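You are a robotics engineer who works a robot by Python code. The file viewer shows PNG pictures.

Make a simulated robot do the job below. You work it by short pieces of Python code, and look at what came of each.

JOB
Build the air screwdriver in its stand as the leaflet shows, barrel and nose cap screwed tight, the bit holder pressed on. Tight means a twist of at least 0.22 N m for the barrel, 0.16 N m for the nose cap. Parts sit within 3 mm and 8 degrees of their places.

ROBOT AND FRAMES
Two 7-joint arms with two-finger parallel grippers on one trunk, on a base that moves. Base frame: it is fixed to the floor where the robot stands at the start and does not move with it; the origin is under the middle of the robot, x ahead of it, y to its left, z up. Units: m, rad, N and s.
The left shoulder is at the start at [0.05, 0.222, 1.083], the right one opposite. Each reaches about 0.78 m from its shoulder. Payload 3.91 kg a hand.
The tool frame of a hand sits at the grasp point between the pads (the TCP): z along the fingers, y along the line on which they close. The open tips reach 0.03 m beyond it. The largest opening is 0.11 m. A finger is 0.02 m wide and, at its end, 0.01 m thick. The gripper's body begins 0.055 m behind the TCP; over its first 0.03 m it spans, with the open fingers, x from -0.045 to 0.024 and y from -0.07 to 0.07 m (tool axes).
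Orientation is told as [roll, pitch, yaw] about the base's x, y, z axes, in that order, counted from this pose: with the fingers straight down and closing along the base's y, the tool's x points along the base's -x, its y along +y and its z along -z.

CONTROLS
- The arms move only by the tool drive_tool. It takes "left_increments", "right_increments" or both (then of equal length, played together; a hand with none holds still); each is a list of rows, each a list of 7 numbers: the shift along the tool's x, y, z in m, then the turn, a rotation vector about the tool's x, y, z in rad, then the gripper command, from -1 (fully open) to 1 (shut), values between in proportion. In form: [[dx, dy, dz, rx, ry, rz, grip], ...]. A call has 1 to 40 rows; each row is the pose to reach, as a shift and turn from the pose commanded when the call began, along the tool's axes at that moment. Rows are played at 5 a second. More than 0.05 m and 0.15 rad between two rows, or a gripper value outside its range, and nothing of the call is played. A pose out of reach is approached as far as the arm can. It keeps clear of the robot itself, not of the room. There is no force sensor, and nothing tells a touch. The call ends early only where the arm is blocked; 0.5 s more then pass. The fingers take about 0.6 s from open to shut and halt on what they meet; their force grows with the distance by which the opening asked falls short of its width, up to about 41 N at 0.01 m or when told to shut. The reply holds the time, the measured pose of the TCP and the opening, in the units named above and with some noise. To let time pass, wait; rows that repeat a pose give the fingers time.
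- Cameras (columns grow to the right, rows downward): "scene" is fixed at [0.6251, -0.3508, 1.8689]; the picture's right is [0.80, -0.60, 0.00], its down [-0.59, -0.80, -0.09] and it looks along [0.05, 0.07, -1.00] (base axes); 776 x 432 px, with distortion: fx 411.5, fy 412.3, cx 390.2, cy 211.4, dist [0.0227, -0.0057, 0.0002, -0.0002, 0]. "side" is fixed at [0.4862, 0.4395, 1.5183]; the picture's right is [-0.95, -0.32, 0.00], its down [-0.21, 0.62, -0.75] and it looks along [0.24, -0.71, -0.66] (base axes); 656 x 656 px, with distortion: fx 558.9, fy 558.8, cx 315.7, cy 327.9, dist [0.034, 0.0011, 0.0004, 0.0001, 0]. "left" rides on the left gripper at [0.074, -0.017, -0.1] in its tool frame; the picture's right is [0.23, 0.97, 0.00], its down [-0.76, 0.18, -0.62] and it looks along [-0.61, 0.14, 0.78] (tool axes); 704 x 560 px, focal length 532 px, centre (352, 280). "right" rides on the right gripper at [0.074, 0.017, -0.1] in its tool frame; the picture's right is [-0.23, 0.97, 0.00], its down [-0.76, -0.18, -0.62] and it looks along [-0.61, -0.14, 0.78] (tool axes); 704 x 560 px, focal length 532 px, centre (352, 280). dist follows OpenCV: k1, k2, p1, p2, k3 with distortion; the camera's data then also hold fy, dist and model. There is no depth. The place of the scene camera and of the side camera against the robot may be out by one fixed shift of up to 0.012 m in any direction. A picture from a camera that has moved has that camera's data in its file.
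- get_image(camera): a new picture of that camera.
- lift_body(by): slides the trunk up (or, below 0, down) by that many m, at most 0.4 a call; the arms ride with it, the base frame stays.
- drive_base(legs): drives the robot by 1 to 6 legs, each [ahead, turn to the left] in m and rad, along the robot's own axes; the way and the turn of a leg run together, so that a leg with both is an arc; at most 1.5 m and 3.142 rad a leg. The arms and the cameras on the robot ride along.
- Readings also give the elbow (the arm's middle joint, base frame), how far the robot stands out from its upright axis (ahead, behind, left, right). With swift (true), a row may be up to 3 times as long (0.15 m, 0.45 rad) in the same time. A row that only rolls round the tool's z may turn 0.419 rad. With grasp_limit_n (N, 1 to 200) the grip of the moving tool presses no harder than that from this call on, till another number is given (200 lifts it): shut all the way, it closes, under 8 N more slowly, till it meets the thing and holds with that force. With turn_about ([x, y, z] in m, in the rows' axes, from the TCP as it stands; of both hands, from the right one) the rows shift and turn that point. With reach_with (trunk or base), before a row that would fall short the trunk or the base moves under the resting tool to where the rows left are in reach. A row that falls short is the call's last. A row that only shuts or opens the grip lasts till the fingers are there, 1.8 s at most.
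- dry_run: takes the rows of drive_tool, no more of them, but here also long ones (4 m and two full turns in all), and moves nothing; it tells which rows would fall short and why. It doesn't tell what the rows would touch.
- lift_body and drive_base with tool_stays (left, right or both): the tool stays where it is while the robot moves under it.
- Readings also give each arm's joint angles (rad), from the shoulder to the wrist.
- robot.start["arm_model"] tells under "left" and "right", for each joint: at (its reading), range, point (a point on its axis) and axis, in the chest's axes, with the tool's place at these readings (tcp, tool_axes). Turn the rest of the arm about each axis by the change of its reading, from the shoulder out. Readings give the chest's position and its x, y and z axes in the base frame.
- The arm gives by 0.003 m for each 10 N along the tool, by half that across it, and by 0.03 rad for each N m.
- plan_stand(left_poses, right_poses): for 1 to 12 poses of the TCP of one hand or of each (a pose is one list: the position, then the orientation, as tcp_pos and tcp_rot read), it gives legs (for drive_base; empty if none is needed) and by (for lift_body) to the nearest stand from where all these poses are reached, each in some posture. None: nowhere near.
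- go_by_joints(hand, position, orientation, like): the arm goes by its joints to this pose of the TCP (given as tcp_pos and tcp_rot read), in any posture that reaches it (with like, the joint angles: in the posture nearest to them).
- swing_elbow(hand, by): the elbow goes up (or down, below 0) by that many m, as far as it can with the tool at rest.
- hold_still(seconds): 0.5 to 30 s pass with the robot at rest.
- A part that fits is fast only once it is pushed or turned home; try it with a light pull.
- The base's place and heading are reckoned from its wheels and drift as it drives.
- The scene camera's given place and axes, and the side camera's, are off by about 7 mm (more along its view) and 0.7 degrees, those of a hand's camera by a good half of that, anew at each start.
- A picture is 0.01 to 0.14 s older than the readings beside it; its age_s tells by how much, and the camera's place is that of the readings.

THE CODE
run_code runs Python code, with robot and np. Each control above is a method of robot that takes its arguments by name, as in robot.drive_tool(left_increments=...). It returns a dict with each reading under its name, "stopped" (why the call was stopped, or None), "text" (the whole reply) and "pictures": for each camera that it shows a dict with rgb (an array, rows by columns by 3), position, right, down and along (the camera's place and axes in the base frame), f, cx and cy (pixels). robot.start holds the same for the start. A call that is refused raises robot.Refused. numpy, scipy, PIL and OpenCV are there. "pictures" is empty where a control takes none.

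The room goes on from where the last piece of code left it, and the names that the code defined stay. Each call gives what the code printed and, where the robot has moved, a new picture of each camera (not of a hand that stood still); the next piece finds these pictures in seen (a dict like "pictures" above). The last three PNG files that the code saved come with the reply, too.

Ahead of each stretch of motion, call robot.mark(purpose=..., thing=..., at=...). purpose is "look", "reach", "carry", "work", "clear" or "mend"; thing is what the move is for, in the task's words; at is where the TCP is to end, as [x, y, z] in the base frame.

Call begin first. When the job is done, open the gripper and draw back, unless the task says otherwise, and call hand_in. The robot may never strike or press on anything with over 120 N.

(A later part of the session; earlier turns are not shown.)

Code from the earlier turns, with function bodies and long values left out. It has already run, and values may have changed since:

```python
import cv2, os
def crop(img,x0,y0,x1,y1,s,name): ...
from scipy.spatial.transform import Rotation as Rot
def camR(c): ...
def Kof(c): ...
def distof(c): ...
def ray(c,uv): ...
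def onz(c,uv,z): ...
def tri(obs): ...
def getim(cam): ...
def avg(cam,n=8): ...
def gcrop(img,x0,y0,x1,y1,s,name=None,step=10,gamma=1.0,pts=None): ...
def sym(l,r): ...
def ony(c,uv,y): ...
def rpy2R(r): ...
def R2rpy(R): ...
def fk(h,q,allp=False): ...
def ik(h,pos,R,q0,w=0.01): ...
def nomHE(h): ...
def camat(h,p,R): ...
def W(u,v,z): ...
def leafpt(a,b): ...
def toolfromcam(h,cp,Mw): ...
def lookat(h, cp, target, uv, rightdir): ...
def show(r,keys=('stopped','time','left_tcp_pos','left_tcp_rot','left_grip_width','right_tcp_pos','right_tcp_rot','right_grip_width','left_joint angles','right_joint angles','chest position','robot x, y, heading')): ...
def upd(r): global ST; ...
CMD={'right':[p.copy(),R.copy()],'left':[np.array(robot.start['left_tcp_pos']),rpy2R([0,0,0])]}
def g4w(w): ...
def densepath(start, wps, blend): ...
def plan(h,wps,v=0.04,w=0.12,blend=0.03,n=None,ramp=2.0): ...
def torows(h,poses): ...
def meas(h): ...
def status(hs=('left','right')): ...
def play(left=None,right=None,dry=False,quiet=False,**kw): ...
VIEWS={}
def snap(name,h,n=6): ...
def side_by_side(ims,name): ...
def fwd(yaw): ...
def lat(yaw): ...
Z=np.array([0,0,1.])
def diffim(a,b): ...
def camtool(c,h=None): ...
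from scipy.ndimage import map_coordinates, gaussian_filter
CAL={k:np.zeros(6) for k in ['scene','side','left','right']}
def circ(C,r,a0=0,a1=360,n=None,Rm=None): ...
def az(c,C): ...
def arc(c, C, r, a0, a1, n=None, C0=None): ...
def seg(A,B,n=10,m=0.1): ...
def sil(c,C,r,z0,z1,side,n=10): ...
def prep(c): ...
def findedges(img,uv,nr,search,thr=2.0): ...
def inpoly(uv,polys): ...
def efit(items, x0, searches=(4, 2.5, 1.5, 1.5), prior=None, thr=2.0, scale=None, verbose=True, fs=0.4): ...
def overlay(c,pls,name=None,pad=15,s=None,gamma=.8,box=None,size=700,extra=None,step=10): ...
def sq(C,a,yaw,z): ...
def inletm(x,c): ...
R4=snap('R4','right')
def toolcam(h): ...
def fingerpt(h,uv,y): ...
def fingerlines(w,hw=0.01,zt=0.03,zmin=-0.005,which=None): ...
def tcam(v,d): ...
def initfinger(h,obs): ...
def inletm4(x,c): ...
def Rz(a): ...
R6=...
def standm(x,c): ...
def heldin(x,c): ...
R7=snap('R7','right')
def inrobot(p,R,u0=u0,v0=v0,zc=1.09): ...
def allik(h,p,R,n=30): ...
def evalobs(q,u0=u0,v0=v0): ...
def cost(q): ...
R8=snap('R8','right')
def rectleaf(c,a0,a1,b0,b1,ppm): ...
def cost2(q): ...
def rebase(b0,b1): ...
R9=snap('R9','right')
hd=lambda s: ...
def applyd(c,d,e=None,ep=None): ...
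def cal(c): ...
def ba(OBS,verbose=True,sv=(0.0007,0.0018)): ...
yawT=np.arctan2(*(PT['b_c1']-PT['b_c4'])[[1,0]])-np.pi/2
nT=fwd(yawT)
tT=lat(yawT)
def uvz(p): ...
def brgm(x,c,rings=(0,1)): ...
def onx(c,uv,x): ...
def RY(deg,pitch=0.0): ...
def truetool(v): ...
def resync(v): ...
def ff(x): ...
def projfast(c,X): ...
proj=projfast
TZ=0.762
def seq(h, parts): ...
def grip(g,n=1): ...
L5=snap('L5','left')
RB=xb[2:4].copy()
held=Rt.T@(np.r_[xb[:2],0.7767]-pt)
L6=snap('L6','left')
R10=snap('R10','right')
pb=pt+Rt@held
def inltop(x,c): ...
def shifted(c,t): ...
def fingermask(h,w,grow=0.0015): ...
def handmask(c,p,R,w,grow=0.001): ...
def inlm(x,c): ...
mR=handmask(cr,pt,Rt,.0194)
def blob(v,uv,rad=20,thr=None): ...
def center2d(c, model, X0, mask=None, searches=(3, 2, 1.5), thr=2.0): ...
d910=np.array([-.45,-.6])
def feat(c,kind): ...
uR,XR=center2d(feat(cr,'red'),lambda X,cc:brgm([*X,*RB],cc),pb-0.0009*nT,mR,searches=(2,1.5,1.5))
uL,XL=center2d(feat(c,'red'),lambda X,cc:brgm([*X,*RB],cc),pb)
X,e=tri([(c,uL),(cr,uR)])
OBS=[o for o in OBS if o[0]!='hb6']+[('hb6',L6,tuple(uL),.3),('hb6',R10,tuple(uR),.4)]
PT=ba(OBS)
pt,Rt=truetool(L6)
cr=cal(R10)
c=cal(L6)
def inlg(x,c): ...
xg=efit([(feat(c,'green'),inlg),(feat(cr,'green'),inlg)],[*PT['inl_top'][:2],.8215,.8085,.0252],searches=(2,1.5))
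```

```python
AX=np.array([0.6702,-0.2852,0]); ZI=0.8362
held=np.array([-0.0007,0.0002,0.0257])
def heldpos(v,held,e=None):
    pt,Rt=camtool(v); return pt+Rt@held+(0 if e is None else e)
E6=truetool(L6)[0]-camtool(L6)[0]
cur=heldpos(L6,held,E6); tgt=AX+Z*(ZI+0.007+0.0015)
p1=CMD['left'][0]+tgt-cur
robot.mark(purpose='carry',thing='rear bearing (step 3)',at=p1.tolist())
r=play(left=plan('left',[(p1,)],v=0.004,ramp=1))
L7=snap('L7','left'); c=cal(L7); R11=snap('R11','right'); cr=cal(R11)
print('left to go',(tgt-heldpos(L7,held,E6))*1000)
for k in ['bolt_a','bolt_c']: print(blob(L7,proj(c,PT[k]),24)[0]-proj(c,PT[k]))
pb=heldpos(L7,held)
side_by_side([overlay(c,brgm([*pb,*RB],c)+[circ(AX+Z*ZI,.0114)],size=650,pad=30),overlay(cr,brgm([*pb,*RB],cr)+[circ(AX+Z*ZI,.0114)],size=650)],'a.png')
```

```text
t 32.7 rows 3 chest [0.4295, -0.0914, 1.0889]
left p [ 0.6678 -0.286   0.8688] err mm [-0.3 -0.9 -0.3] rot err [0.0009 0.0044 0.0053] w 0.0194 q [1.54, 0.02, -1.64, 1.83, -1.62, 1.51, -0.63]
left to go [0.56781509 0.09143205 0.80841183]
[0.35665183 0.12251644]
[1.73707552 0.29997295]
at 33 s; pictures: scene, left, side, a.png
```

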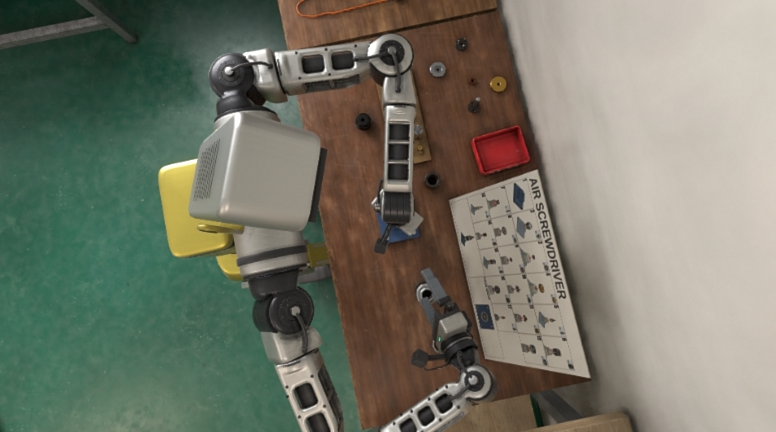

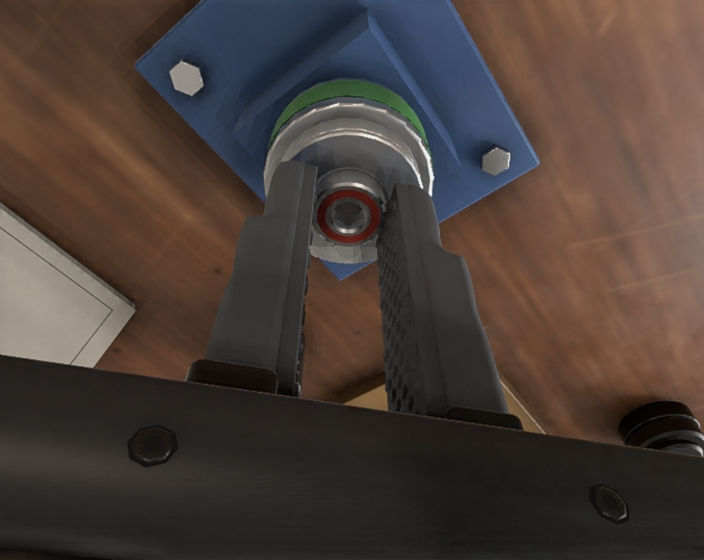

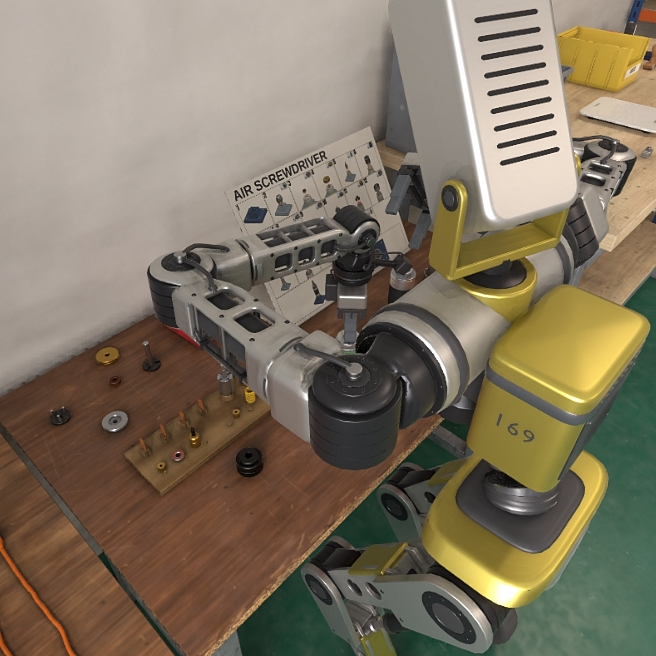

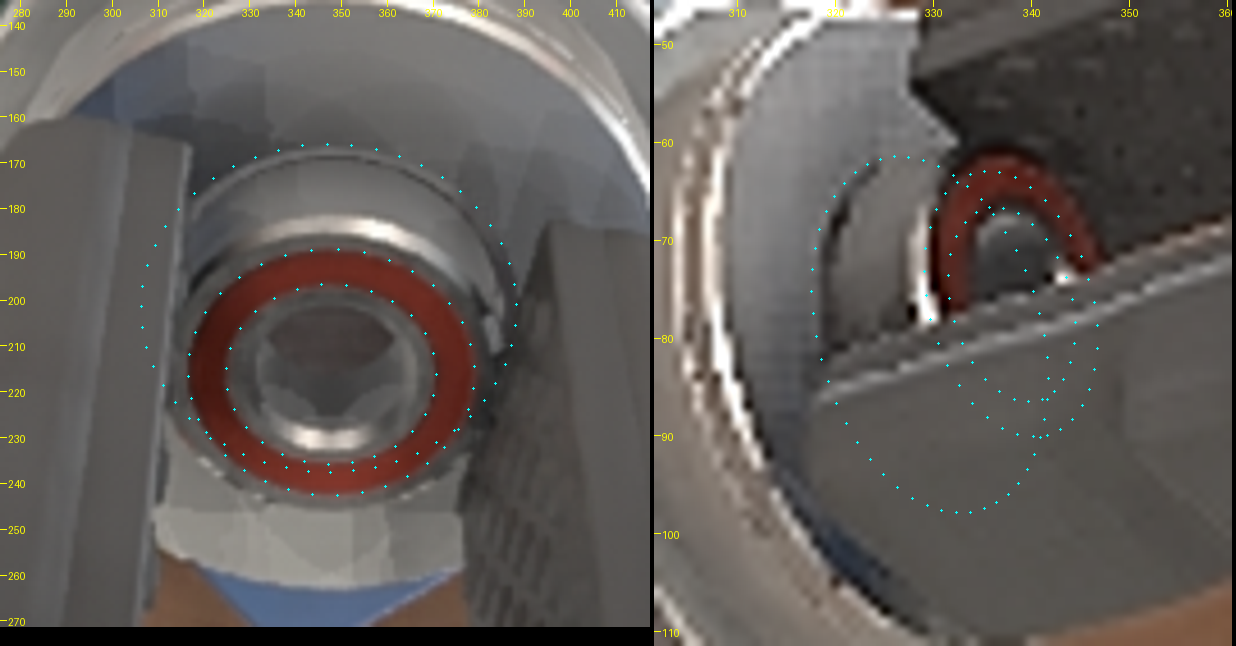

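```python
p1=CMD['left'][0]+np.array([0.0006,0.0,-0.0034])
robot.mark(purpose='carry',thing='rear bearing (step 3)',at=p1.tolist())
r=play(left=seq('left',[dict(wps=[(p1,)],v=0.002,ramp=1)]))
L8=snap('L8','left'); print('bearing top',heldpos(L8,held,E6)-AX-Z*ZI)
c=cal(L8); x,_=center2d(feat(c,'red'),lambda X,cc:brgm([*X,*RB],cc),heldpos(L8,held)); print('slip px',x-proj(c,heldpos(L8,held)))
p2=p1+Z*0.02
robot.mark(purpose='clear',thing='rear bearing (step 3)',at=p2.tolist())
r=play(left=seq('left',[grip(g4w(0.028),2),dict(wps=[(p2,None,g4w(0.05))],v=0.012,ramp=1)]))
L9=snap('L9','left'); c=cal(L9); R12=snap('R12','right'); cr=cal(R12)
xb=efit([(feat(c,'red'),lambda x,c:brgm([*x,*RB],c)),(feat(cr,'red'),lambda x,c:brgm([*x,*RB],c))],AX+Z*(ZI+.0035),searches=(4,2,1.5))
side_by_side([overlay(c,brgm([*xb,*RB],c),size=650,pad=60),overlay(cr,brgm([*xb,*RB],cr),size=650,pad=25)],'a.png')
```

```text
t 33.4 rows 3 chest [0.4296, -0.0913, 1.089]
left p [ 0.6688 -0.2846  0.8661] err mm [0.1 0.5 0.4] rot err [0.0009 0.0044 0.0053] w 0.0194 q [1.53, 0.02, -1.64, 1.83, -1.63, 1.51, -0.63]
bearing top [ 0.00047547 -0.00132852  0.00566299]
slip px [-0.12823906  0.2842759 ]
t 35.1 rows 5 chest [0.4295, -0.0914, 1.0889]
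left p [ 0.6691 -0.2865  0.8856] err mm [ 0.4 -1.4 -0.1] rot err [0.0009 0.0044 0.0053] w 0.0502 q [1.56, 0.02, -1.61, 1.83, -1.59, 1.54, -0.63]
n [64, 64] of [64, 64] med 0.36 x [0.6704, -0.2851, 0.8411] sd mm [0.09, 0.06, 0.16]
at 35 s; pictures: scene, left, side, a.png
```

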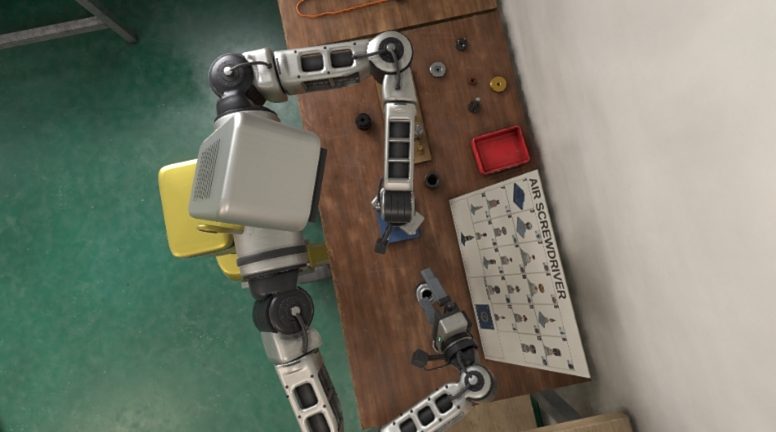

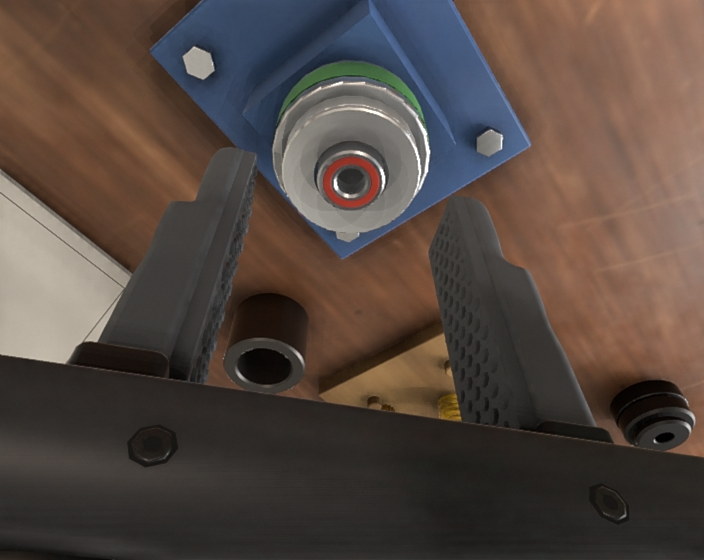

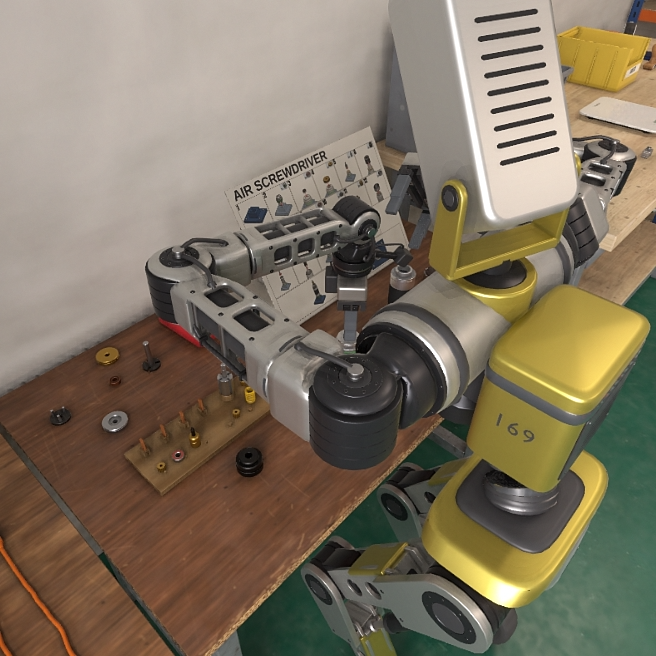

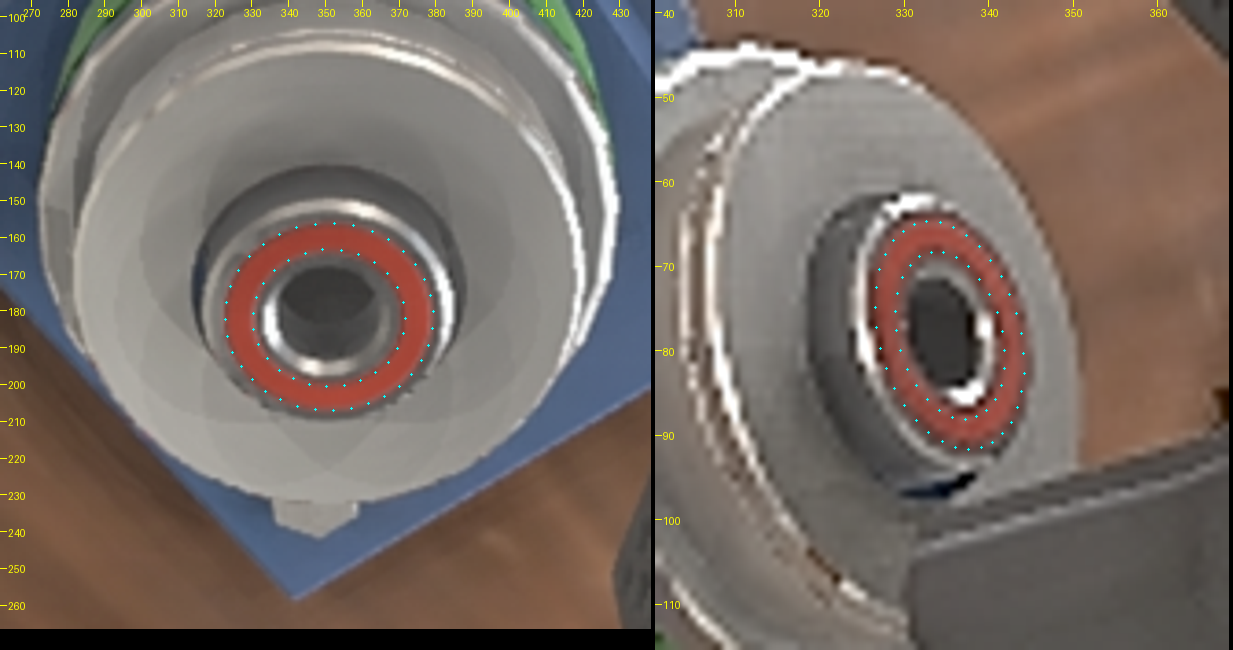

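```python
def boltres(v,names=('bolt_a','bolt_c'),rad=24):
    c=cal(v); return [(blob(v,proj(c,PT[k]),rad)[0]-proj(c,PT[k])).round(1).tolist() for k in names]
for n in ['L6','L7','L8','L9']:
    v=VIEWS[n]; print(n,boltres(v),((camtool(v)[0]-v['cmd'][0])*1000).round(1),((v['meas'][0]-v['cmd'][0])*1000).round(1))
c7=cal(R7); c4=cal(R4); c8=cal(R8)
def pock(x,c): return [circ(x[:3],x[3]),arc(c,[x[0],x[1],x[4]],x[6],110,250),arc(c,[x[0],x[1],x[5]],x[6],110,250)]
xp=efit([(c7,pock),(c8,pock)],[*AX[:2],ZI,.0114,ZI-.001,ZI-.0032,.0104],searches=(3,2,1.5))
c5=cal(L5); c6=cal(L6)
pt,Rt=camtool(L6); pb=pt+Rt@held
xq=efit([(c6,lambda x,c:[arc(c,[pb[0],pb[1],x[0]],.0099,-50,50)])],[pb[2]-.0065],searches=(3,2)); print('bearing height',pb[2]-xq[0])
side_by_side([overlay(c7,pock(xp,c7),size=700),overlay(cal(L8),[circ(AX+Z*ZI,.0114)],size=700,pad=25)],'a.png')
```

```text
L6 [[0.1, 0.3], [0.0, 0.0]] [ 1.8 -0.4  1.2] [-0.3 -0.2  0.2]
L7 [[0.4, 0.1], [1.7, 0.3]] [ 1.3 -0.5  0.4] [-0.3 -0.9 -0.3]
L8 [[-3.2, 1.2], [-2.7, 1.4]] [ 1.6 -1.7  1.7] [0.1 0.5 0.4]
L9 [[-0.8, 1.1], [0.6, 1.7]] [ 1.7 -1.1 -0. ] [ 0.4 -1.4 -0.1]
n [91, 91] of [91, 91] med 0.15 x [0.6707, -0.2852, 0.8364, 0.0113, 0.8354, 0.8334, 0.0104] sd mm [0.14, 0.06, 0.1, 0.03, 0.11, 0.11, 0.09]
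n [14] of [14] med 0.14 x [0.8429] sd mm [0.09]
bearing height 0.008437602442653236
at 35 s; pictures: a.png
```

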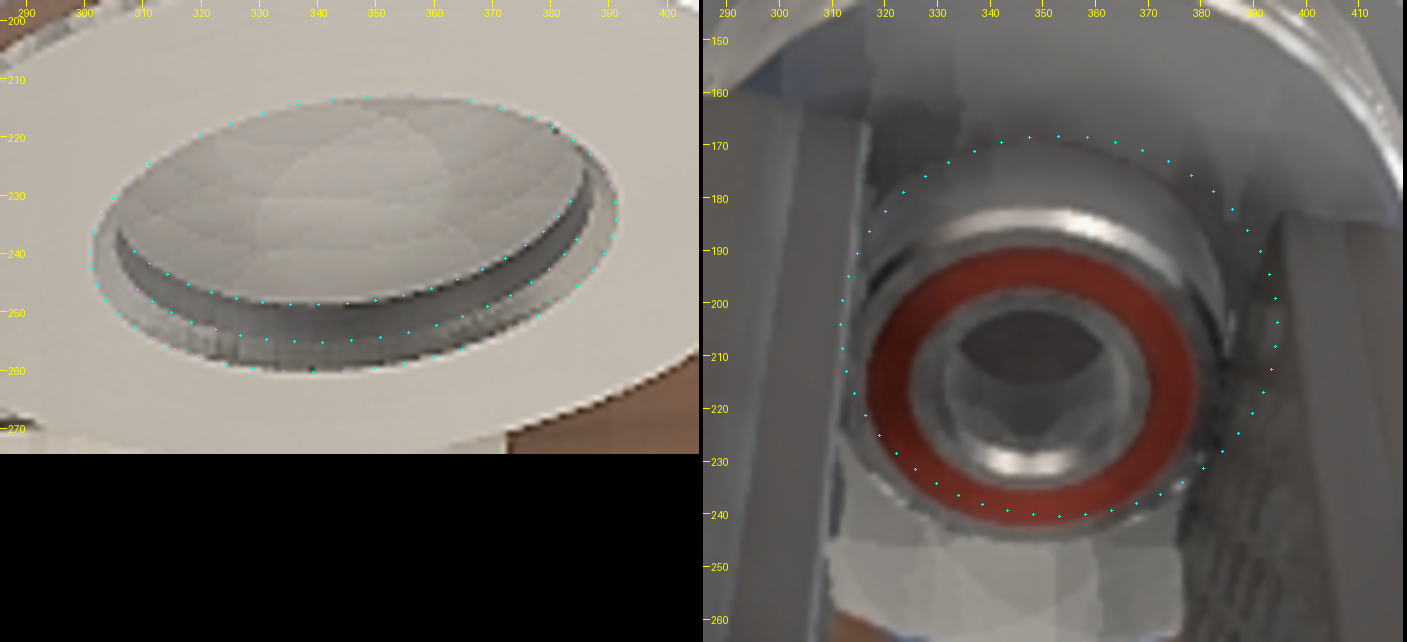

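```python
def stand_lines(s):
    X,Y,yaw,zp,a_u,a_v,zb,b_u,b_v,rb=s[:10]; C=np.array([X,Y,0]); f,l=fwd(yaw),lat(yaw)
    P=lambda u,v,z: C+u*f+v*l+Z*z
    cs=[P(-a_u,-a_v,zp),P(a_u,-a_v,zp),P(a_u,a_v,zp),P(-a_u,a_v,zp)]
    plate=[seg(cs[i],cs[(i+1)%4],24,.05) for i in range(4)]
    bolts=[]
    for i,(su,sv_) in enumerate([(-1,1),(1,1),(1,-1),(-1,-1)]):
        B=P(su*b_u,sv_*b_v,zb); h=[B+rb*fwd(s[10+i]+k*np.pi/3) for k in range(7)]
        bolts+=[seg(h[k],h[k+1],3,.25) for k in range(6)]
    return plate,bolts,[-l,f,l,-f]
def platem(s,c):
    pl,_,nr=stand_lines(s); return [p for p,n in zip(pl,nr) if (c['pos0']-p[0])@n<0.0]
def cylmask(c,C,r,z0,z1):
    P=np.vstack([circ([C[0],C[1],z0],r,n=24),circ([C[0],C[1],z1],r,n=24)]); return cv2.convexHull(proj(c,P).astype(np.float32)).reshape(-1,2)
def blockmask(c):
    P=np.array([AX+a*.029*nT+b*.029*tT+Z*z for a in(-1,1) for b in(-1,1) for z in(.774,.803)]); return cv2.convexHull(proj(c,P).astype(np.float32)).reshape(-1,2)
def basemask(v,ztop=0.842,extra=()):
    c=cal(v); return fingermask(v['hand'],v['w'])+[blockmask(c),cylmask(c,AX,.0275,.80,.83),cylmask(c,AX,.0235,.83,ztop)]+list(extra)
s0=np.array([0.6697,-0.2852,yawT,0.7738,0.050,0.060,0.7781,0.036,0.046,0.0058,0,0,0,0])
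# find each bolt head's turn in a clear view
for i,(v,) in enumerate([(L9,),(R8,),(L9,),(R9,)]):
    c=cal(v); best_=None
    for a in np.arange(0,np.pi/3,0.09):
        s=s0.copy(); s[10+i]=a; pl=stand_lines(s)[1][6*i:6*i+6]
        b,_=blob(v,proj(c,np.vstack(pl).mean(0)),22 if v is not R9 else 14); off=b-proj(c,np.vstack(pl).mean(0))
        hv=np.array([p[1] for p in pl]); ctr=hv.mean(0); g=prep(v)[...,0]
        inn=proj(c,ctr+(np.array([(pl[k][2]*1.5-pl[k][1]*.5+pl[(k+1)%6][0]*1.5-pl[(k+1)%6][1]*.5)/2 for k in range(6)])-ctr)*1.05)+off
        out=proj(c,ctr+(hv-ctr)*1.08)+off
        sc=map_coordinates(g,inn.T[::-1],order=1).mean()-map_coordinates(g,out.T[::-1],order=1).mean()
        if best_ is None or sc>best_[0]: best_=(sc,a)
    s0[10+i]=best_[1]
print(s0[10:])
SV=[R6,R7,R8,R9,L6,L9]
items=[]
for j,v in enumerate(SV):
    c=cal(v); c['pos0']=c['position']; m=basemask(v,extra=[cylmask(c,AX,.03,.8,.875)] if v is R6 else [])
    def mk(c,j):
        return lambda x: applyd(c,np.zeros(6),x[14+6*j:20+6*j])
    items+=[(mk(feat(c,'blue'),j),lambda x,c:platem(x,c),m),(mk(c,j),lambda x,c:stand_lines(x)[1],m)]
pri=lambda x: (x[14:].reshape(-1,6)/([.0007]*3+[.0015]*3)).ravel()*0.8
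xs=efit(items,np.r_[s0,np.zeros(6*len(SV))],prior=pri,searches=(3,2,1.5),scale=[1e-3,1e-3,.01]+[1e-3]*7+[.1]*4+[1e-3]*36,verbose=False)
STAND=xs[:14]; print(STAND.round(4)); print((xs[14:].reshape(-1,6)*1000).round(1)); print([int(o[2].sum()) for o in efit.obs])
c=items[10][0](xs); c9=items[6][0](xs)
side_by_side([overlay(c,platem(xs,c)+stand_lines(xs)[1],box=(140,0,550,270),size=900),overlay(c9,platem(xs,c9)+stand_lines(xs)[1],size=550)],'a.png')
```

```text
[0.63 0.63 0.63 0.63]
[ 0.6703 -0.2853 -0.4377  0.7732  0.0502  0.0602  0.7779  0.036   0.0461
  0.006   0.6017  0.6106  0.6064  0.6078]
[[-0.1  0.2  0.3  1.  -0.3 -0.5]
 [-0.3  0.1  0.3  0.6  0.1  0.5]
 [-0.1  0.1 -0.   0.4  0.1 -0.1]
 [ 0.4 -0.1 -0.4 -0.4 -0.5  0.1]
 [ 0.6  0.  -0.7 -0.3 -0.1  0.3]
 [-0.2 -0.3  0.2 -0.2  0.3 -1. ]]
[26, 31, 38, 28, 36, 36, 54, 63, 45, 36, 36, 36]
at 35 s; pictures: a.png
```

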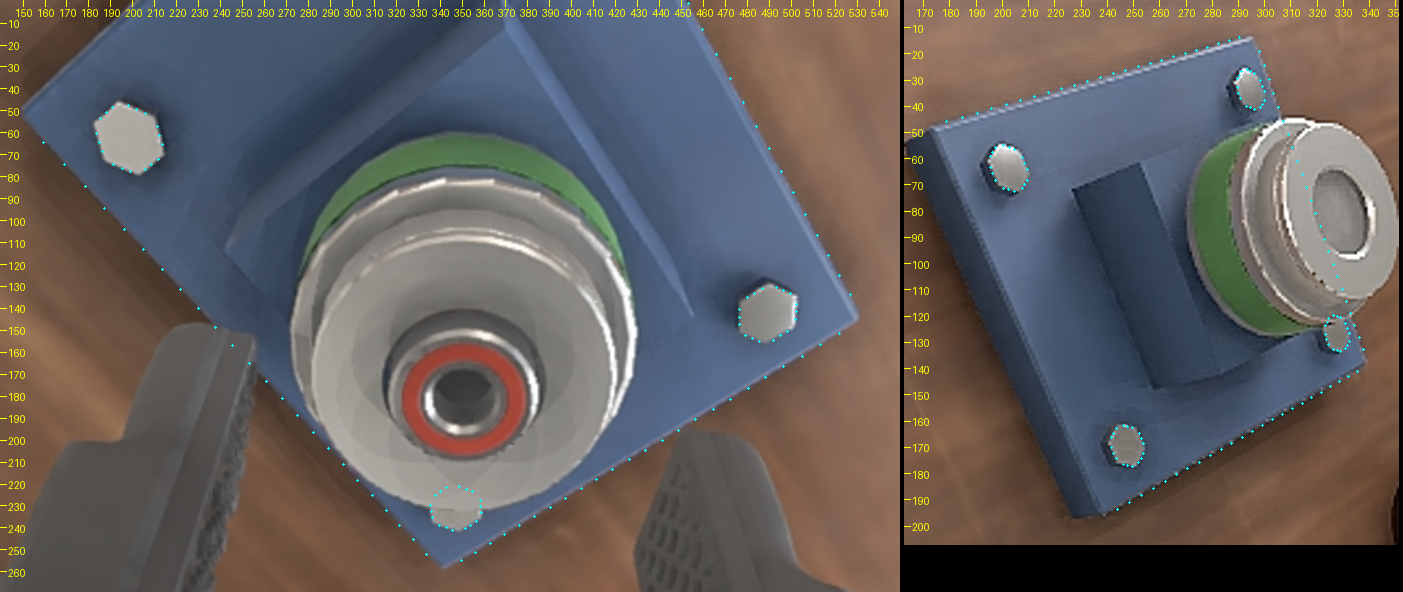

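```python
GB=[*AX[:2],.8219,.8086,.0249]
def fixview(v,ztop=0.842,extra=(),verbose=True,green=True,sig=(.001,.0015)):
    v.pop('e',None); c=cal(v); c['pos0']=c['position']; m=basemask(v,ztop,extra)
    mk=lambda c:(lambda x: applyd(c,np.zeros(6),x))
    it=[(mk(feat(c,'blue')),lambda x,c:platem(STAND,c),m),(mk(c),lambda x,c:stand_lines(STAND)[1],m)]
    if green: it.append((mk(feat(c,'green')),lambda x,c:inlg(GB,c),fingermask(v['hand'],v['w'])+[cylmask(c,AX,.0225,.832,max(ztop,.84))]+list(extra)))
    x=efit(it,np.zeros(6),prior=lambda x:x/([sig[0]]*3+[sig[1]]*3)*0.8,searches=(7,4,2,1.5),verbose=False)
    v['e']=x
    if verbose:
        c=cal(v); c['pos0']=c['position']
        pt,Rt=truetool(v); print('fix',v['hand'],(x*1000).round(1),'n',[int(o[2].sum()) for o in efit.obs],'true-cmd',((pt-v['cmd'][0])*1000).round(2),(Rot.from_matrix(Rt@v['cmd'][1].T).as_rotvec()*1000).round(1))
    return cal(v)
def truetool(v):
    # the tool's pose with this view's correction (a turn about the true camera centre)
    p,R=camtool(v); e=v.get('e')
    if e is None: return p,R
    cp=applyd(v,CAL[v['hand']])['position']; Rr=Rot.from_rotvec(e[3:]).as_matrix()
    return Rr@(p-cp)+cp+e[:3],Rr@R
for n in ['L6','L7','L8','L9']: fixview(VIEWS[n]); print('   reading-cmd',((VIEWS[n]['meas'][0]-VIEWS[n]['cmd'][0])*1000).round(1))
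for n in ['R9','R10','R11','R12']: fixview(VIEWS[n],extra=[] if n=='R9' else [[(328,0),(704,0),(704,130),(328,130)]])
c=cal(L9); cr=cal(R12)
xb=efit([(feat(c,'red'),lambda x,c:brgm([*x,*RB],c)),(feat(cr,'red'),lambda x,c:brgm([*x,*RB],c))],AX+Z*(ZI+.005),searches=(2,1.5))
xg=efit([(feat(c,'green'),inlg),(feat(cr,'green'),inlg),(feat(cal(L6),'green'),inlg)],GB,searches=(2,1.5))
```

```text
fix left [-0.1  0.2 -0.6 -1.8 -2.1  0.4] n [46, 36, 36] true-cmd [ 1.91 -0.38  0.64] [-1.4  1.5  2.9]
   reading-cmd [-0.3 -0.2  0.2]
fix left [ 0.1 -0.3  0.2 -1.1 -1.3 -0.3] n [36, 36, 37] true-cmd [ 1.52 -0.88  0.64] [-1.8  3.9  4.1]
   reading-cmd [-0.3 -0.9 -0.3]
fix left [-0.1  1.9  0.1 -5.7  2.1 -1.4] n [36, 36, 38] true-cmd [ 1.37 -0.42  1.47] [-6.8  4.5  3. ]
   reading-cmd [0.1 0.5 0.4]
fix left [-0.2  0.1  0.2 -1.4  0.2 -1.4] n [36, 36, 37] true-cmd [ 1.58 -1.32  0.08] [-1.6  2.6  4.2]
   reading-cmd [ 0.4 -1.4 -0.1]
fix right [ 0.2  0.9 -0.1 -2.4 -1.   0. ] n [54, 63, 42] true-cmd [ 1.94 -1.29  1.89] [-3.1  1.8  3.4]
fix right [ 0.2  0.6 -0.2 -1.7 -1.   0.1] n [53, 62, 42] true-cmd [-0.2   1.29 -0.2 ] [-2.3  1.7  3.5]
fix right [ 0.2  0.9 -0.1 -2.3 -1.   0. ] n [53, 61, 42] true-cmd [-0.25  1.33 -0.14] [-3.   1.7  3.4]
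fix right [ 0.2  0.7 -0.2 -1.9 -1.   0. ] n [53, 61, 42] true-cmd [-0.24  1.32 -0.17] [-2.5  1.6  3.4]
n [64, 64] of [64, 64] med 0.37 x [0.6703, -0.2853, 0.8411] sd mm [0.07, 0.05, 0.14]
n [38, 42, 39] of [42, 42, 42] med 0.23 x [0.6703, -0.2854, 0.8217, 0.8083, 0.0248] sd mm [0.08, 0.06, 0.16, 0.16, 0.07]
at 35 s; pictures: none, as the robot has not moved
```

```python
AX=np.array([0.6703,-0.2853,0]); GB=[*AX[:2],.8218,.8084,.0248]
nT=fwd(yawT); tT=lat(yawT)
def W(u,v,z): return nT*u+tT*v+np.array([0,0,z])
for k in ['brassplate','bush','spindletop','carrier','steelplate','rotortop','cyl','b_c1']: print(k,uvz(PT[k]))
resync(L9)
Rb=RY(12,-0.3); fb=fwd(yawT+np.radians(12))
pb=np.r_[PT['brassplate'][:2],0]
ph=pb-0.006*fb+Z*(TZ+0.008+0.016+0.0316)
robot.mark(purpose='reach',thing='rear end plate (step 4)',at=ph.tolist())
pl=plan('left',[(W(0.79,0.08,0.925),RY(35,-0.05),g4w(.06)),(W(1.0,0.27,0.915),RY(18,-0.25),g4w(.062)),(ph+Z*0.025-0.008*fb,Rb),(ph,Rb)],v=[0.045,0.045,0.035,0.015],blend=[0.04,0.05,0.015])
rr=play(left=pl,dry=True)
if 'every row' in rr['text']:
    r=play(left=pl); L10=snap('L10','left'); c=cal(L10)
    overlay(c,[circ(PT['brassplate'],.021),circ(PT['brassplate'],.0045)],'a.png',pad=40,size=900)
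```

```text
brassplate [1.0772 0.3259 0.7693]
bush [1.0102 0.3502 0.7682]
spindletop [0.9995 0.2806 0.8189]
carrier [1.0043 0.46   0.7663]
steelplate [0.9242 0.4019 0.767 ]
rotortop [0.8286 0.235  0.8486]
cyl [0.8405 0.1024 0.7955]
b_c1 [0.7507 0.429  0.7702]
16 rows; every row is in reach
t 38.6 rows 16 chest [0.4295, -0.0914, 1.0889]
left p [ 1.1052 -0.1559  0.8164] err mm [-3.   2.7 -1.2] rot err [ 0.0019 -0.0004 -0.0004] w 0.0611 q [1.44, 0.43, -1.65, 0.91, -1.79, 1.17, -2.39]
at 39 s; pictures: scene, left, side, a.png
```

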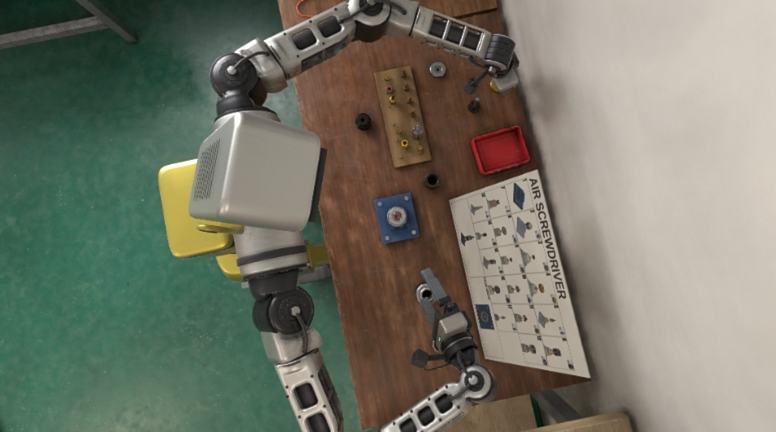

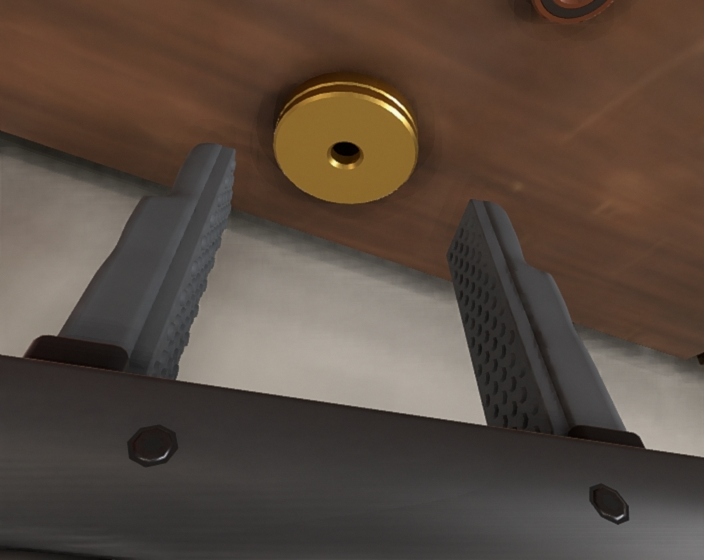

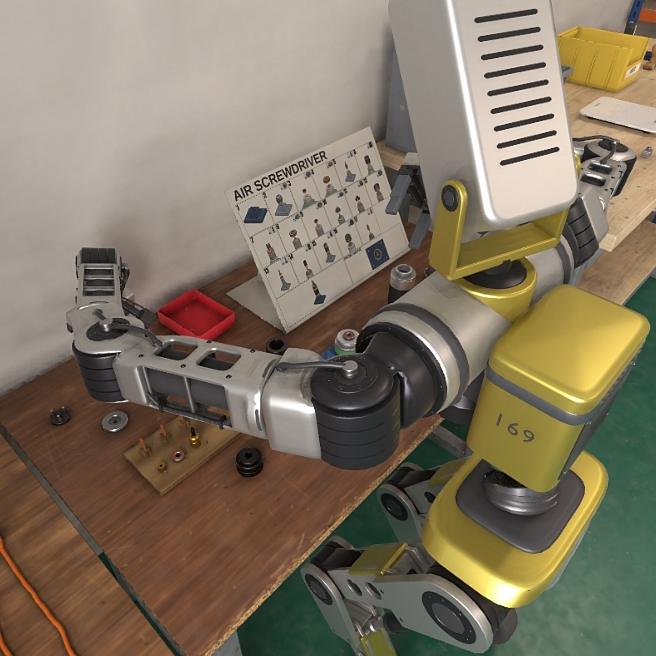

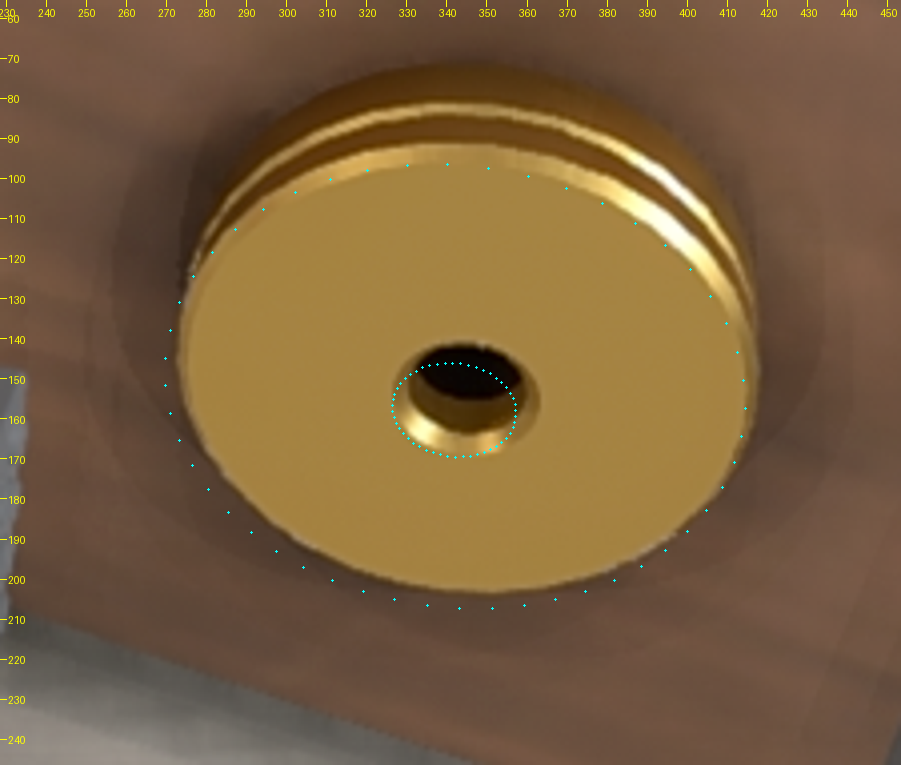

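```python
def brassm(x,c):
    X,Y,z,rt,rh,h,ro=x
    C=np.array([X,Y,z])
    return [arc(c,C,rt,110,250),arc(c,C,rt,-60,60),circ(C,rh,n=24),arc(c,C-Z*.001,ro,-60,60),arc(c,C-Z*h,ro,-55,55),arc(c,C-Z*.001,ro,75,100,5),arc(c,C-Z*.001,ro,-100,-75,5)]
X0=onz(c,(345.2,154.8),.770)
xb=efit([(c,brassm)],[*X0,.020,.0053,.008,.021],searches=(2.5,2,1.5),prior=lambda x:[(x[6]-.021)*2e4],thr=1.0)
overlay(c,brassm(xb,c),'a.png',size=800)
print(camtool(L10)[0]-CMD['left'][0], uvz(xb[:3]))
```

```text
n [102] of [103] med 0.18 x [1.1131, -0.1591, 0.7693, 0.0202, 0.0053, 0.0095, 0.021] sd mm [0.17, 0.03, 0.2, 0.04, 0.04, 0.09, 0.02]
[-0.00207236  0.00350394 -0.00150908] [1.076  0.3263 0.7693]
at 39 s; pictures: a.png
```

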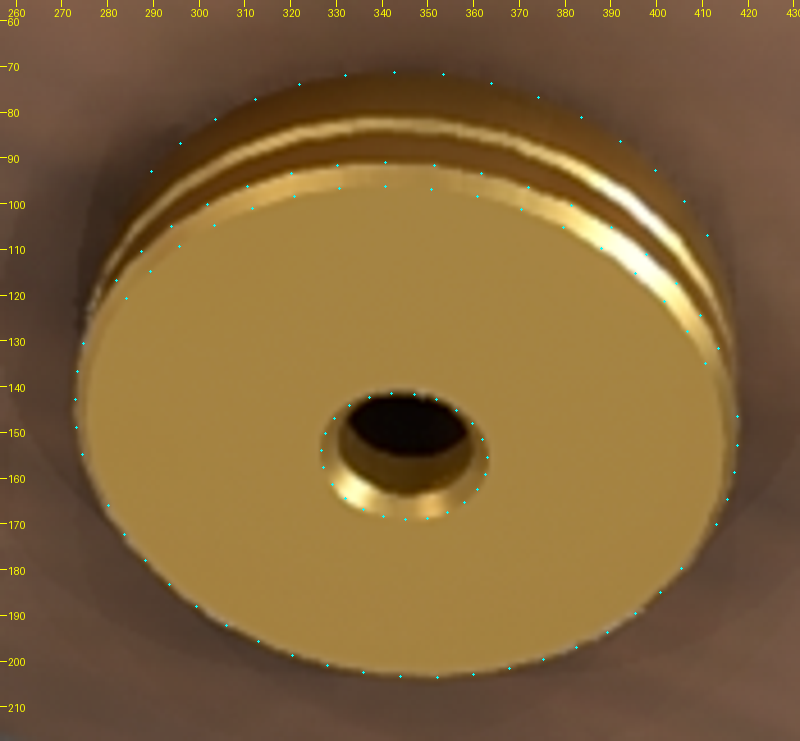

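```python
TZ=0.7607
resync(L10)
pg=np.r_[xb[:2],0]-0.003*fb+Z*(xb[2]-xb[5]+0.002+0.0316)
print('shift',((pg-CMD['left'][0])*1000).round(1))
robot.mark(purpose='reach',thing='rear end plate (step 4)',at=pg.tolist())
r=play(left=seq('left',[dict(wps=[(pg+Z*0.011,None,g4w(.055)),(pg,None,g4w(0.052))],v=0.007,blend=0.004),grip(None),grip(1.0)]),grasp_limit_n=20)
L11=snap('L11','left'); c=cal(L11); BR=xb.copy()
mL=fingermask('left',L11['w'])
xh=efit([(c,lambda x,c:brassm([*x,*BR[3:]],c),mL)],xb[:3],searches=(6,3,2,1.5),thr=1.0)
pt,Rt=camtool(L11); held=Rt.T@(xh-pt); print('held',held*1000,pt-CMD['left'][0])
overlay(c,brassm([*xh,*BR[3:]],c),'a.png',size=800,pad=30)
```

```text
shift [  4.1  -3.3 -22.8]
t 40.9 rows 8 chest [0.4295, -0.0914, 1.0889]
left p [ 1.1078 -0.1601  0.7944] err mm [-2.4 -1.7  1.1] rot err [0.0023 0.0015 0.0016] w 0.0411 q [1.4, 0.38, -1.65, 0.82, -1.79, 1.12, -2.42]
n [66] of [103] med 0.78 x [1.112, -0.16, 0.7716] sd mm [0.25, 0.06, 0.29]
held [ 5.97910042  0.59167533 22.82966393] [ 0.00067563 -0.00203489  0.00181965]
at 41 s; pictures: scene, left, side, a.png
```

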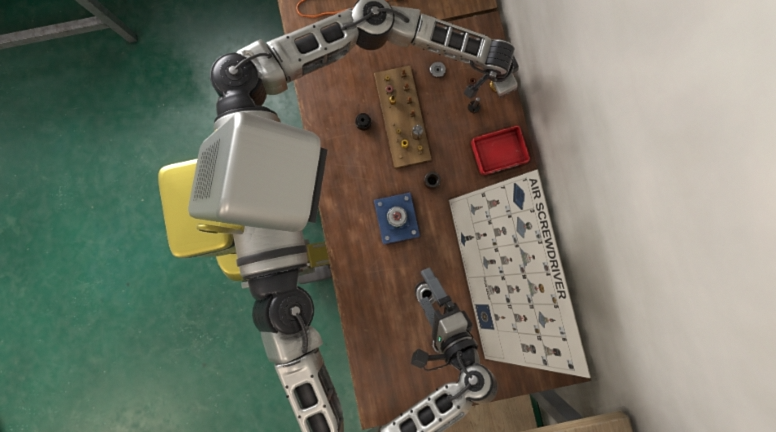

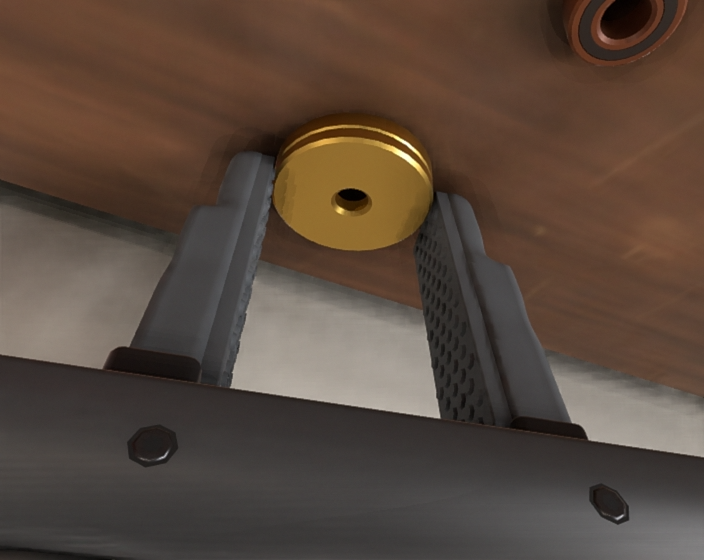

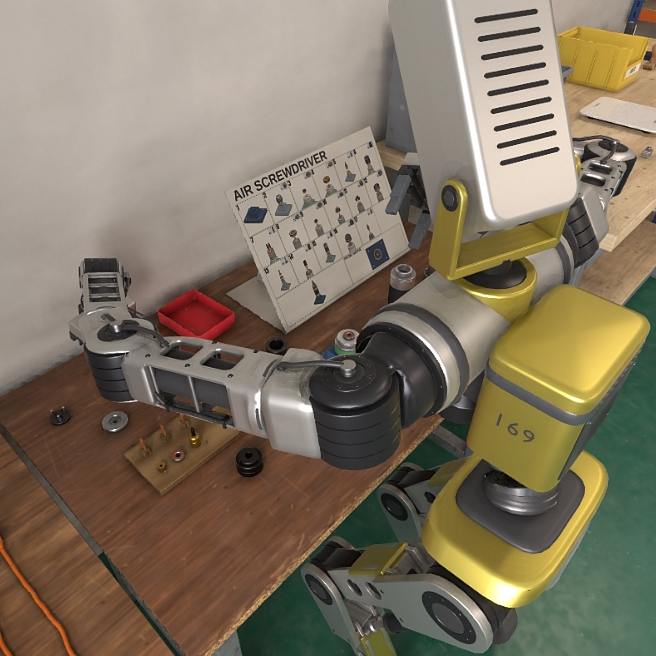

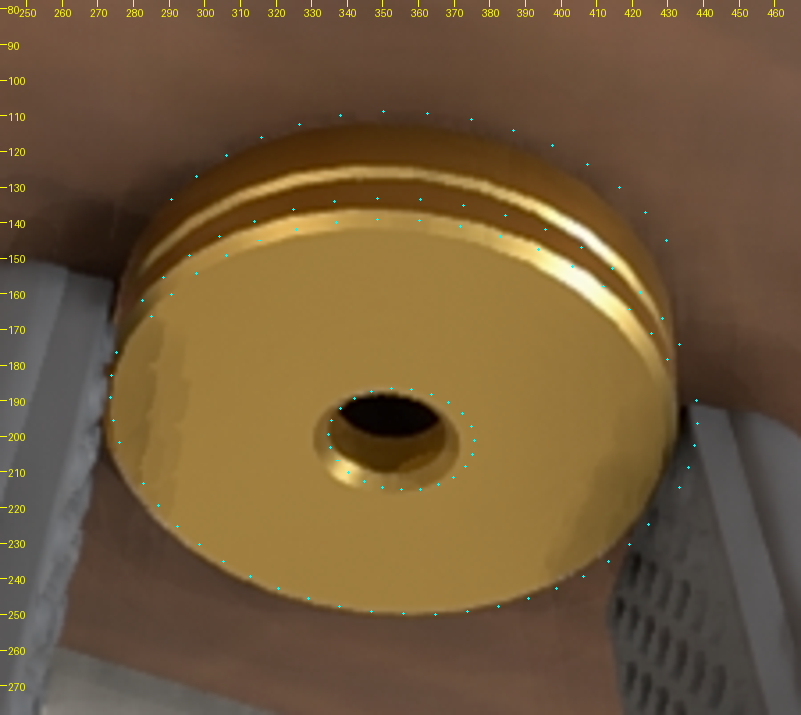

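```python
def coarse(c,model,X0,mask=None,rng=12,depths=(0,)):
    # model(X,c): polylines; best shift across the view (and along it) by summed edge strength
    img=prep(c); gx=cv2.Sobel(img,cv2.CV_64F,1,0,ksize=3)/8; gy=cv2.Sobel(img,cv2.CV_64F,0,1,ksize=3)/8
    best=(-1,None); d=X0-c['position']; D=np.linalg.norm(d); d/=D
    for dd in depths:
        X=X0+d*dd; U=[];N=[]
        for pl in model(X,c):
            u=proj(c,pl); t=np.gradient(u,axis=0); t/=np.linalg.norm(t,axis=1)[:,None]+1e-12; U.append(u);N.append(np.c_[t[:,1],-t[:,0]])
        U=np.vstack(U);N=np.vstack(N); k=~inpoly(U,mask); U=U[k];N=N[k]
        sh=np.arange(-rng,rng+.01,0.7); SX,SY=np.meshgrid(sh,sh); S=np.c_[SX.ravel(),SY.ravel()]
        P=U[None]+S[:,None]; g=0
        for ch in range(3):
            co=[P[...,1],P[...,0]]; g=g+(map_coordinates(gx[...,ch],co,order=1)*N[:,0]+map_coordinates(gy[...,ch],co,order=1)*N[:,1])**2
        sc=np.minimum(np.sqrt(g),15).mean(1); i=sc.argmax()
        if sc[i]>best[0]: best=(sc[i],c['position']+ray(c,proj(c,X)+S[i])*(D+dd))
    return best[1]
def locate(c,model,X0,mask=None,rng=10,zsig=None,thr=1.0,verbose=True,depths=(0,)):
    X=coarse(c,model,np.array(X0,float),mask,rng,depths)
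    pr=None
    if zsig is not None:
        X=onz(c,proj(c,X),X0[2]); pr=lambda x:[(x[2]-X0[2])/zsig*0.4]
    return efit([(c,lambda x,cc:model(x,cc),mask)],X,searches=(2,1.5,1.5),thr=thr,prior=pr,verbose=verbose)
brass=lambda X,c: brassm([*X,*BR[3:]],c)
xh=locate(c,brass,xb[:3],mL)
held=Rt.T@(xh-pt); print('held',held*1000)
overlay(c,brass(xh,c),'a.png',size=700,pad=20)
```

```text
n [91] of [103] med 0.15 x [1.114, -0.1612, 0.7702] sd mm [0.1, 0.03, 0.11]
held [ 4.22631841 -0.08881339 24.79056212]
at 41 s; pictures: a.png
```

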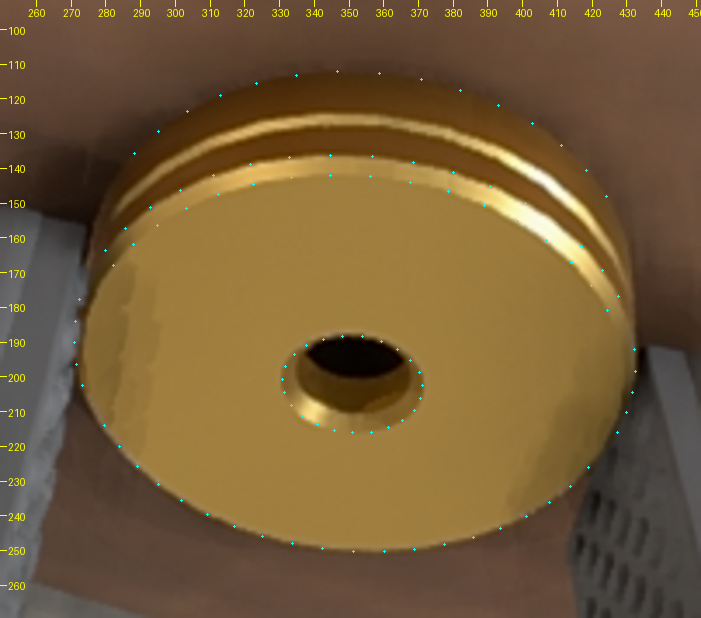

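```python
OFF={'left':np.zeros(3),'right':np.zeros(3)}   # zero: the offset that holds at the stand
OFF['left']=np.array([-0.00207,0.0035,-0.00151])-np.array([0,0.0006,0.0004])
def resync(v,p=None):
    h=v['hand']; p=truetool(v)[0] if p is None else p
    OFF[h]=OFF[h]+p-CMD[h][0]; CMD[h][0]=p.copy()
def standframe(h): CMD[h][0]=CMD[h][0]-OFF[h]; OFF[h]=np.zeros(3)
standframe('left')
ph=AX+Z*(0.8411+0.005+BR[5])-Rb@held
p0=CMD['left'][0]
robot.mark(purpose='carry',thing='rear end plate (step 4)',at=ph.tolist())
pl=plan('left',[(p0+Z*0.05-0.005*fb,),(W(0.99,0.26,0.915),),(ph+Z*0.04+0.05*(W(1,1,0)/1.414),),(ph+Z*0.016,),(ph,)],v=[0.02,0.04,0.045,0.03,0.01],blend=[0.02,0.05,0.04,0.01])
r=play(left=pl)
def both(n,ztop,extraL=(),extraR=()):
    vl=snap('L%d'%n,'left'); vr=snap('R%d'%(n+100),'right')
    return vl,vr
L12=snap('L12','left'); R13=snap('R13','right')
c=cal(L12); pt,Rt=camtool(L12); pb=pt+Rt@held
c=fixview(L12,0.842,extra=[cylmask(c,pb,.023,pb[2]-.011,pb[2]+.001)])
cr=fixview(R13,extra=[[(322,0),(704,0),(704,130),(322,130)]])
xh=locate(c,brass,pb,mL); pt,Rt=truetool(L12); print('held',Rt.T@(xh-pt)*1000,'offset',(AX-xh)[:2]*1000)
side_by_side([overlay(c,brass(xh,c),size=650,pad=50),overlay(cr,brass(xh,cr)+[circ(AX+Z*ZI,.0206)],size=650,pad=20)],'a.png')
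```

```text
t 44.9 rows 18 chest [0.429, -0.0921, 1.0851]
left p [ 0.6649 -0.2844  0.8809] err mm [-2.2  0.1  0.3] rot err [0.0023 0.0015 0.0016] w 0.0411 q [1.63, -0.08, -1.68, 1.94, -1.79, 1.63, -0.91]
fix left [ 0.9 -0.3  0.6  0.6  2.2  0.3] n [35, 27, 37] true-cmd [ 0.09 -0.37  0.93] [3.7 2.5 1.9]
fix right [ 0.3  0.5 -0.2 -1.4 -0.4 -0.1] n [53, 60, 42] true-cmd [-0.06  1.18 -0.24] [-2.1  2.2  3.4]
n [92] of [103] med 0.19 x [0.6704, -0.2855, 0.8564] sd mm [0.11, 0.03, 0.12]
held [ 4.18642291 -0.04003965 24.95741053] offset [-0.12078316  0.24794895]
at 45 s; pictures: scene, left, side, a.png
```

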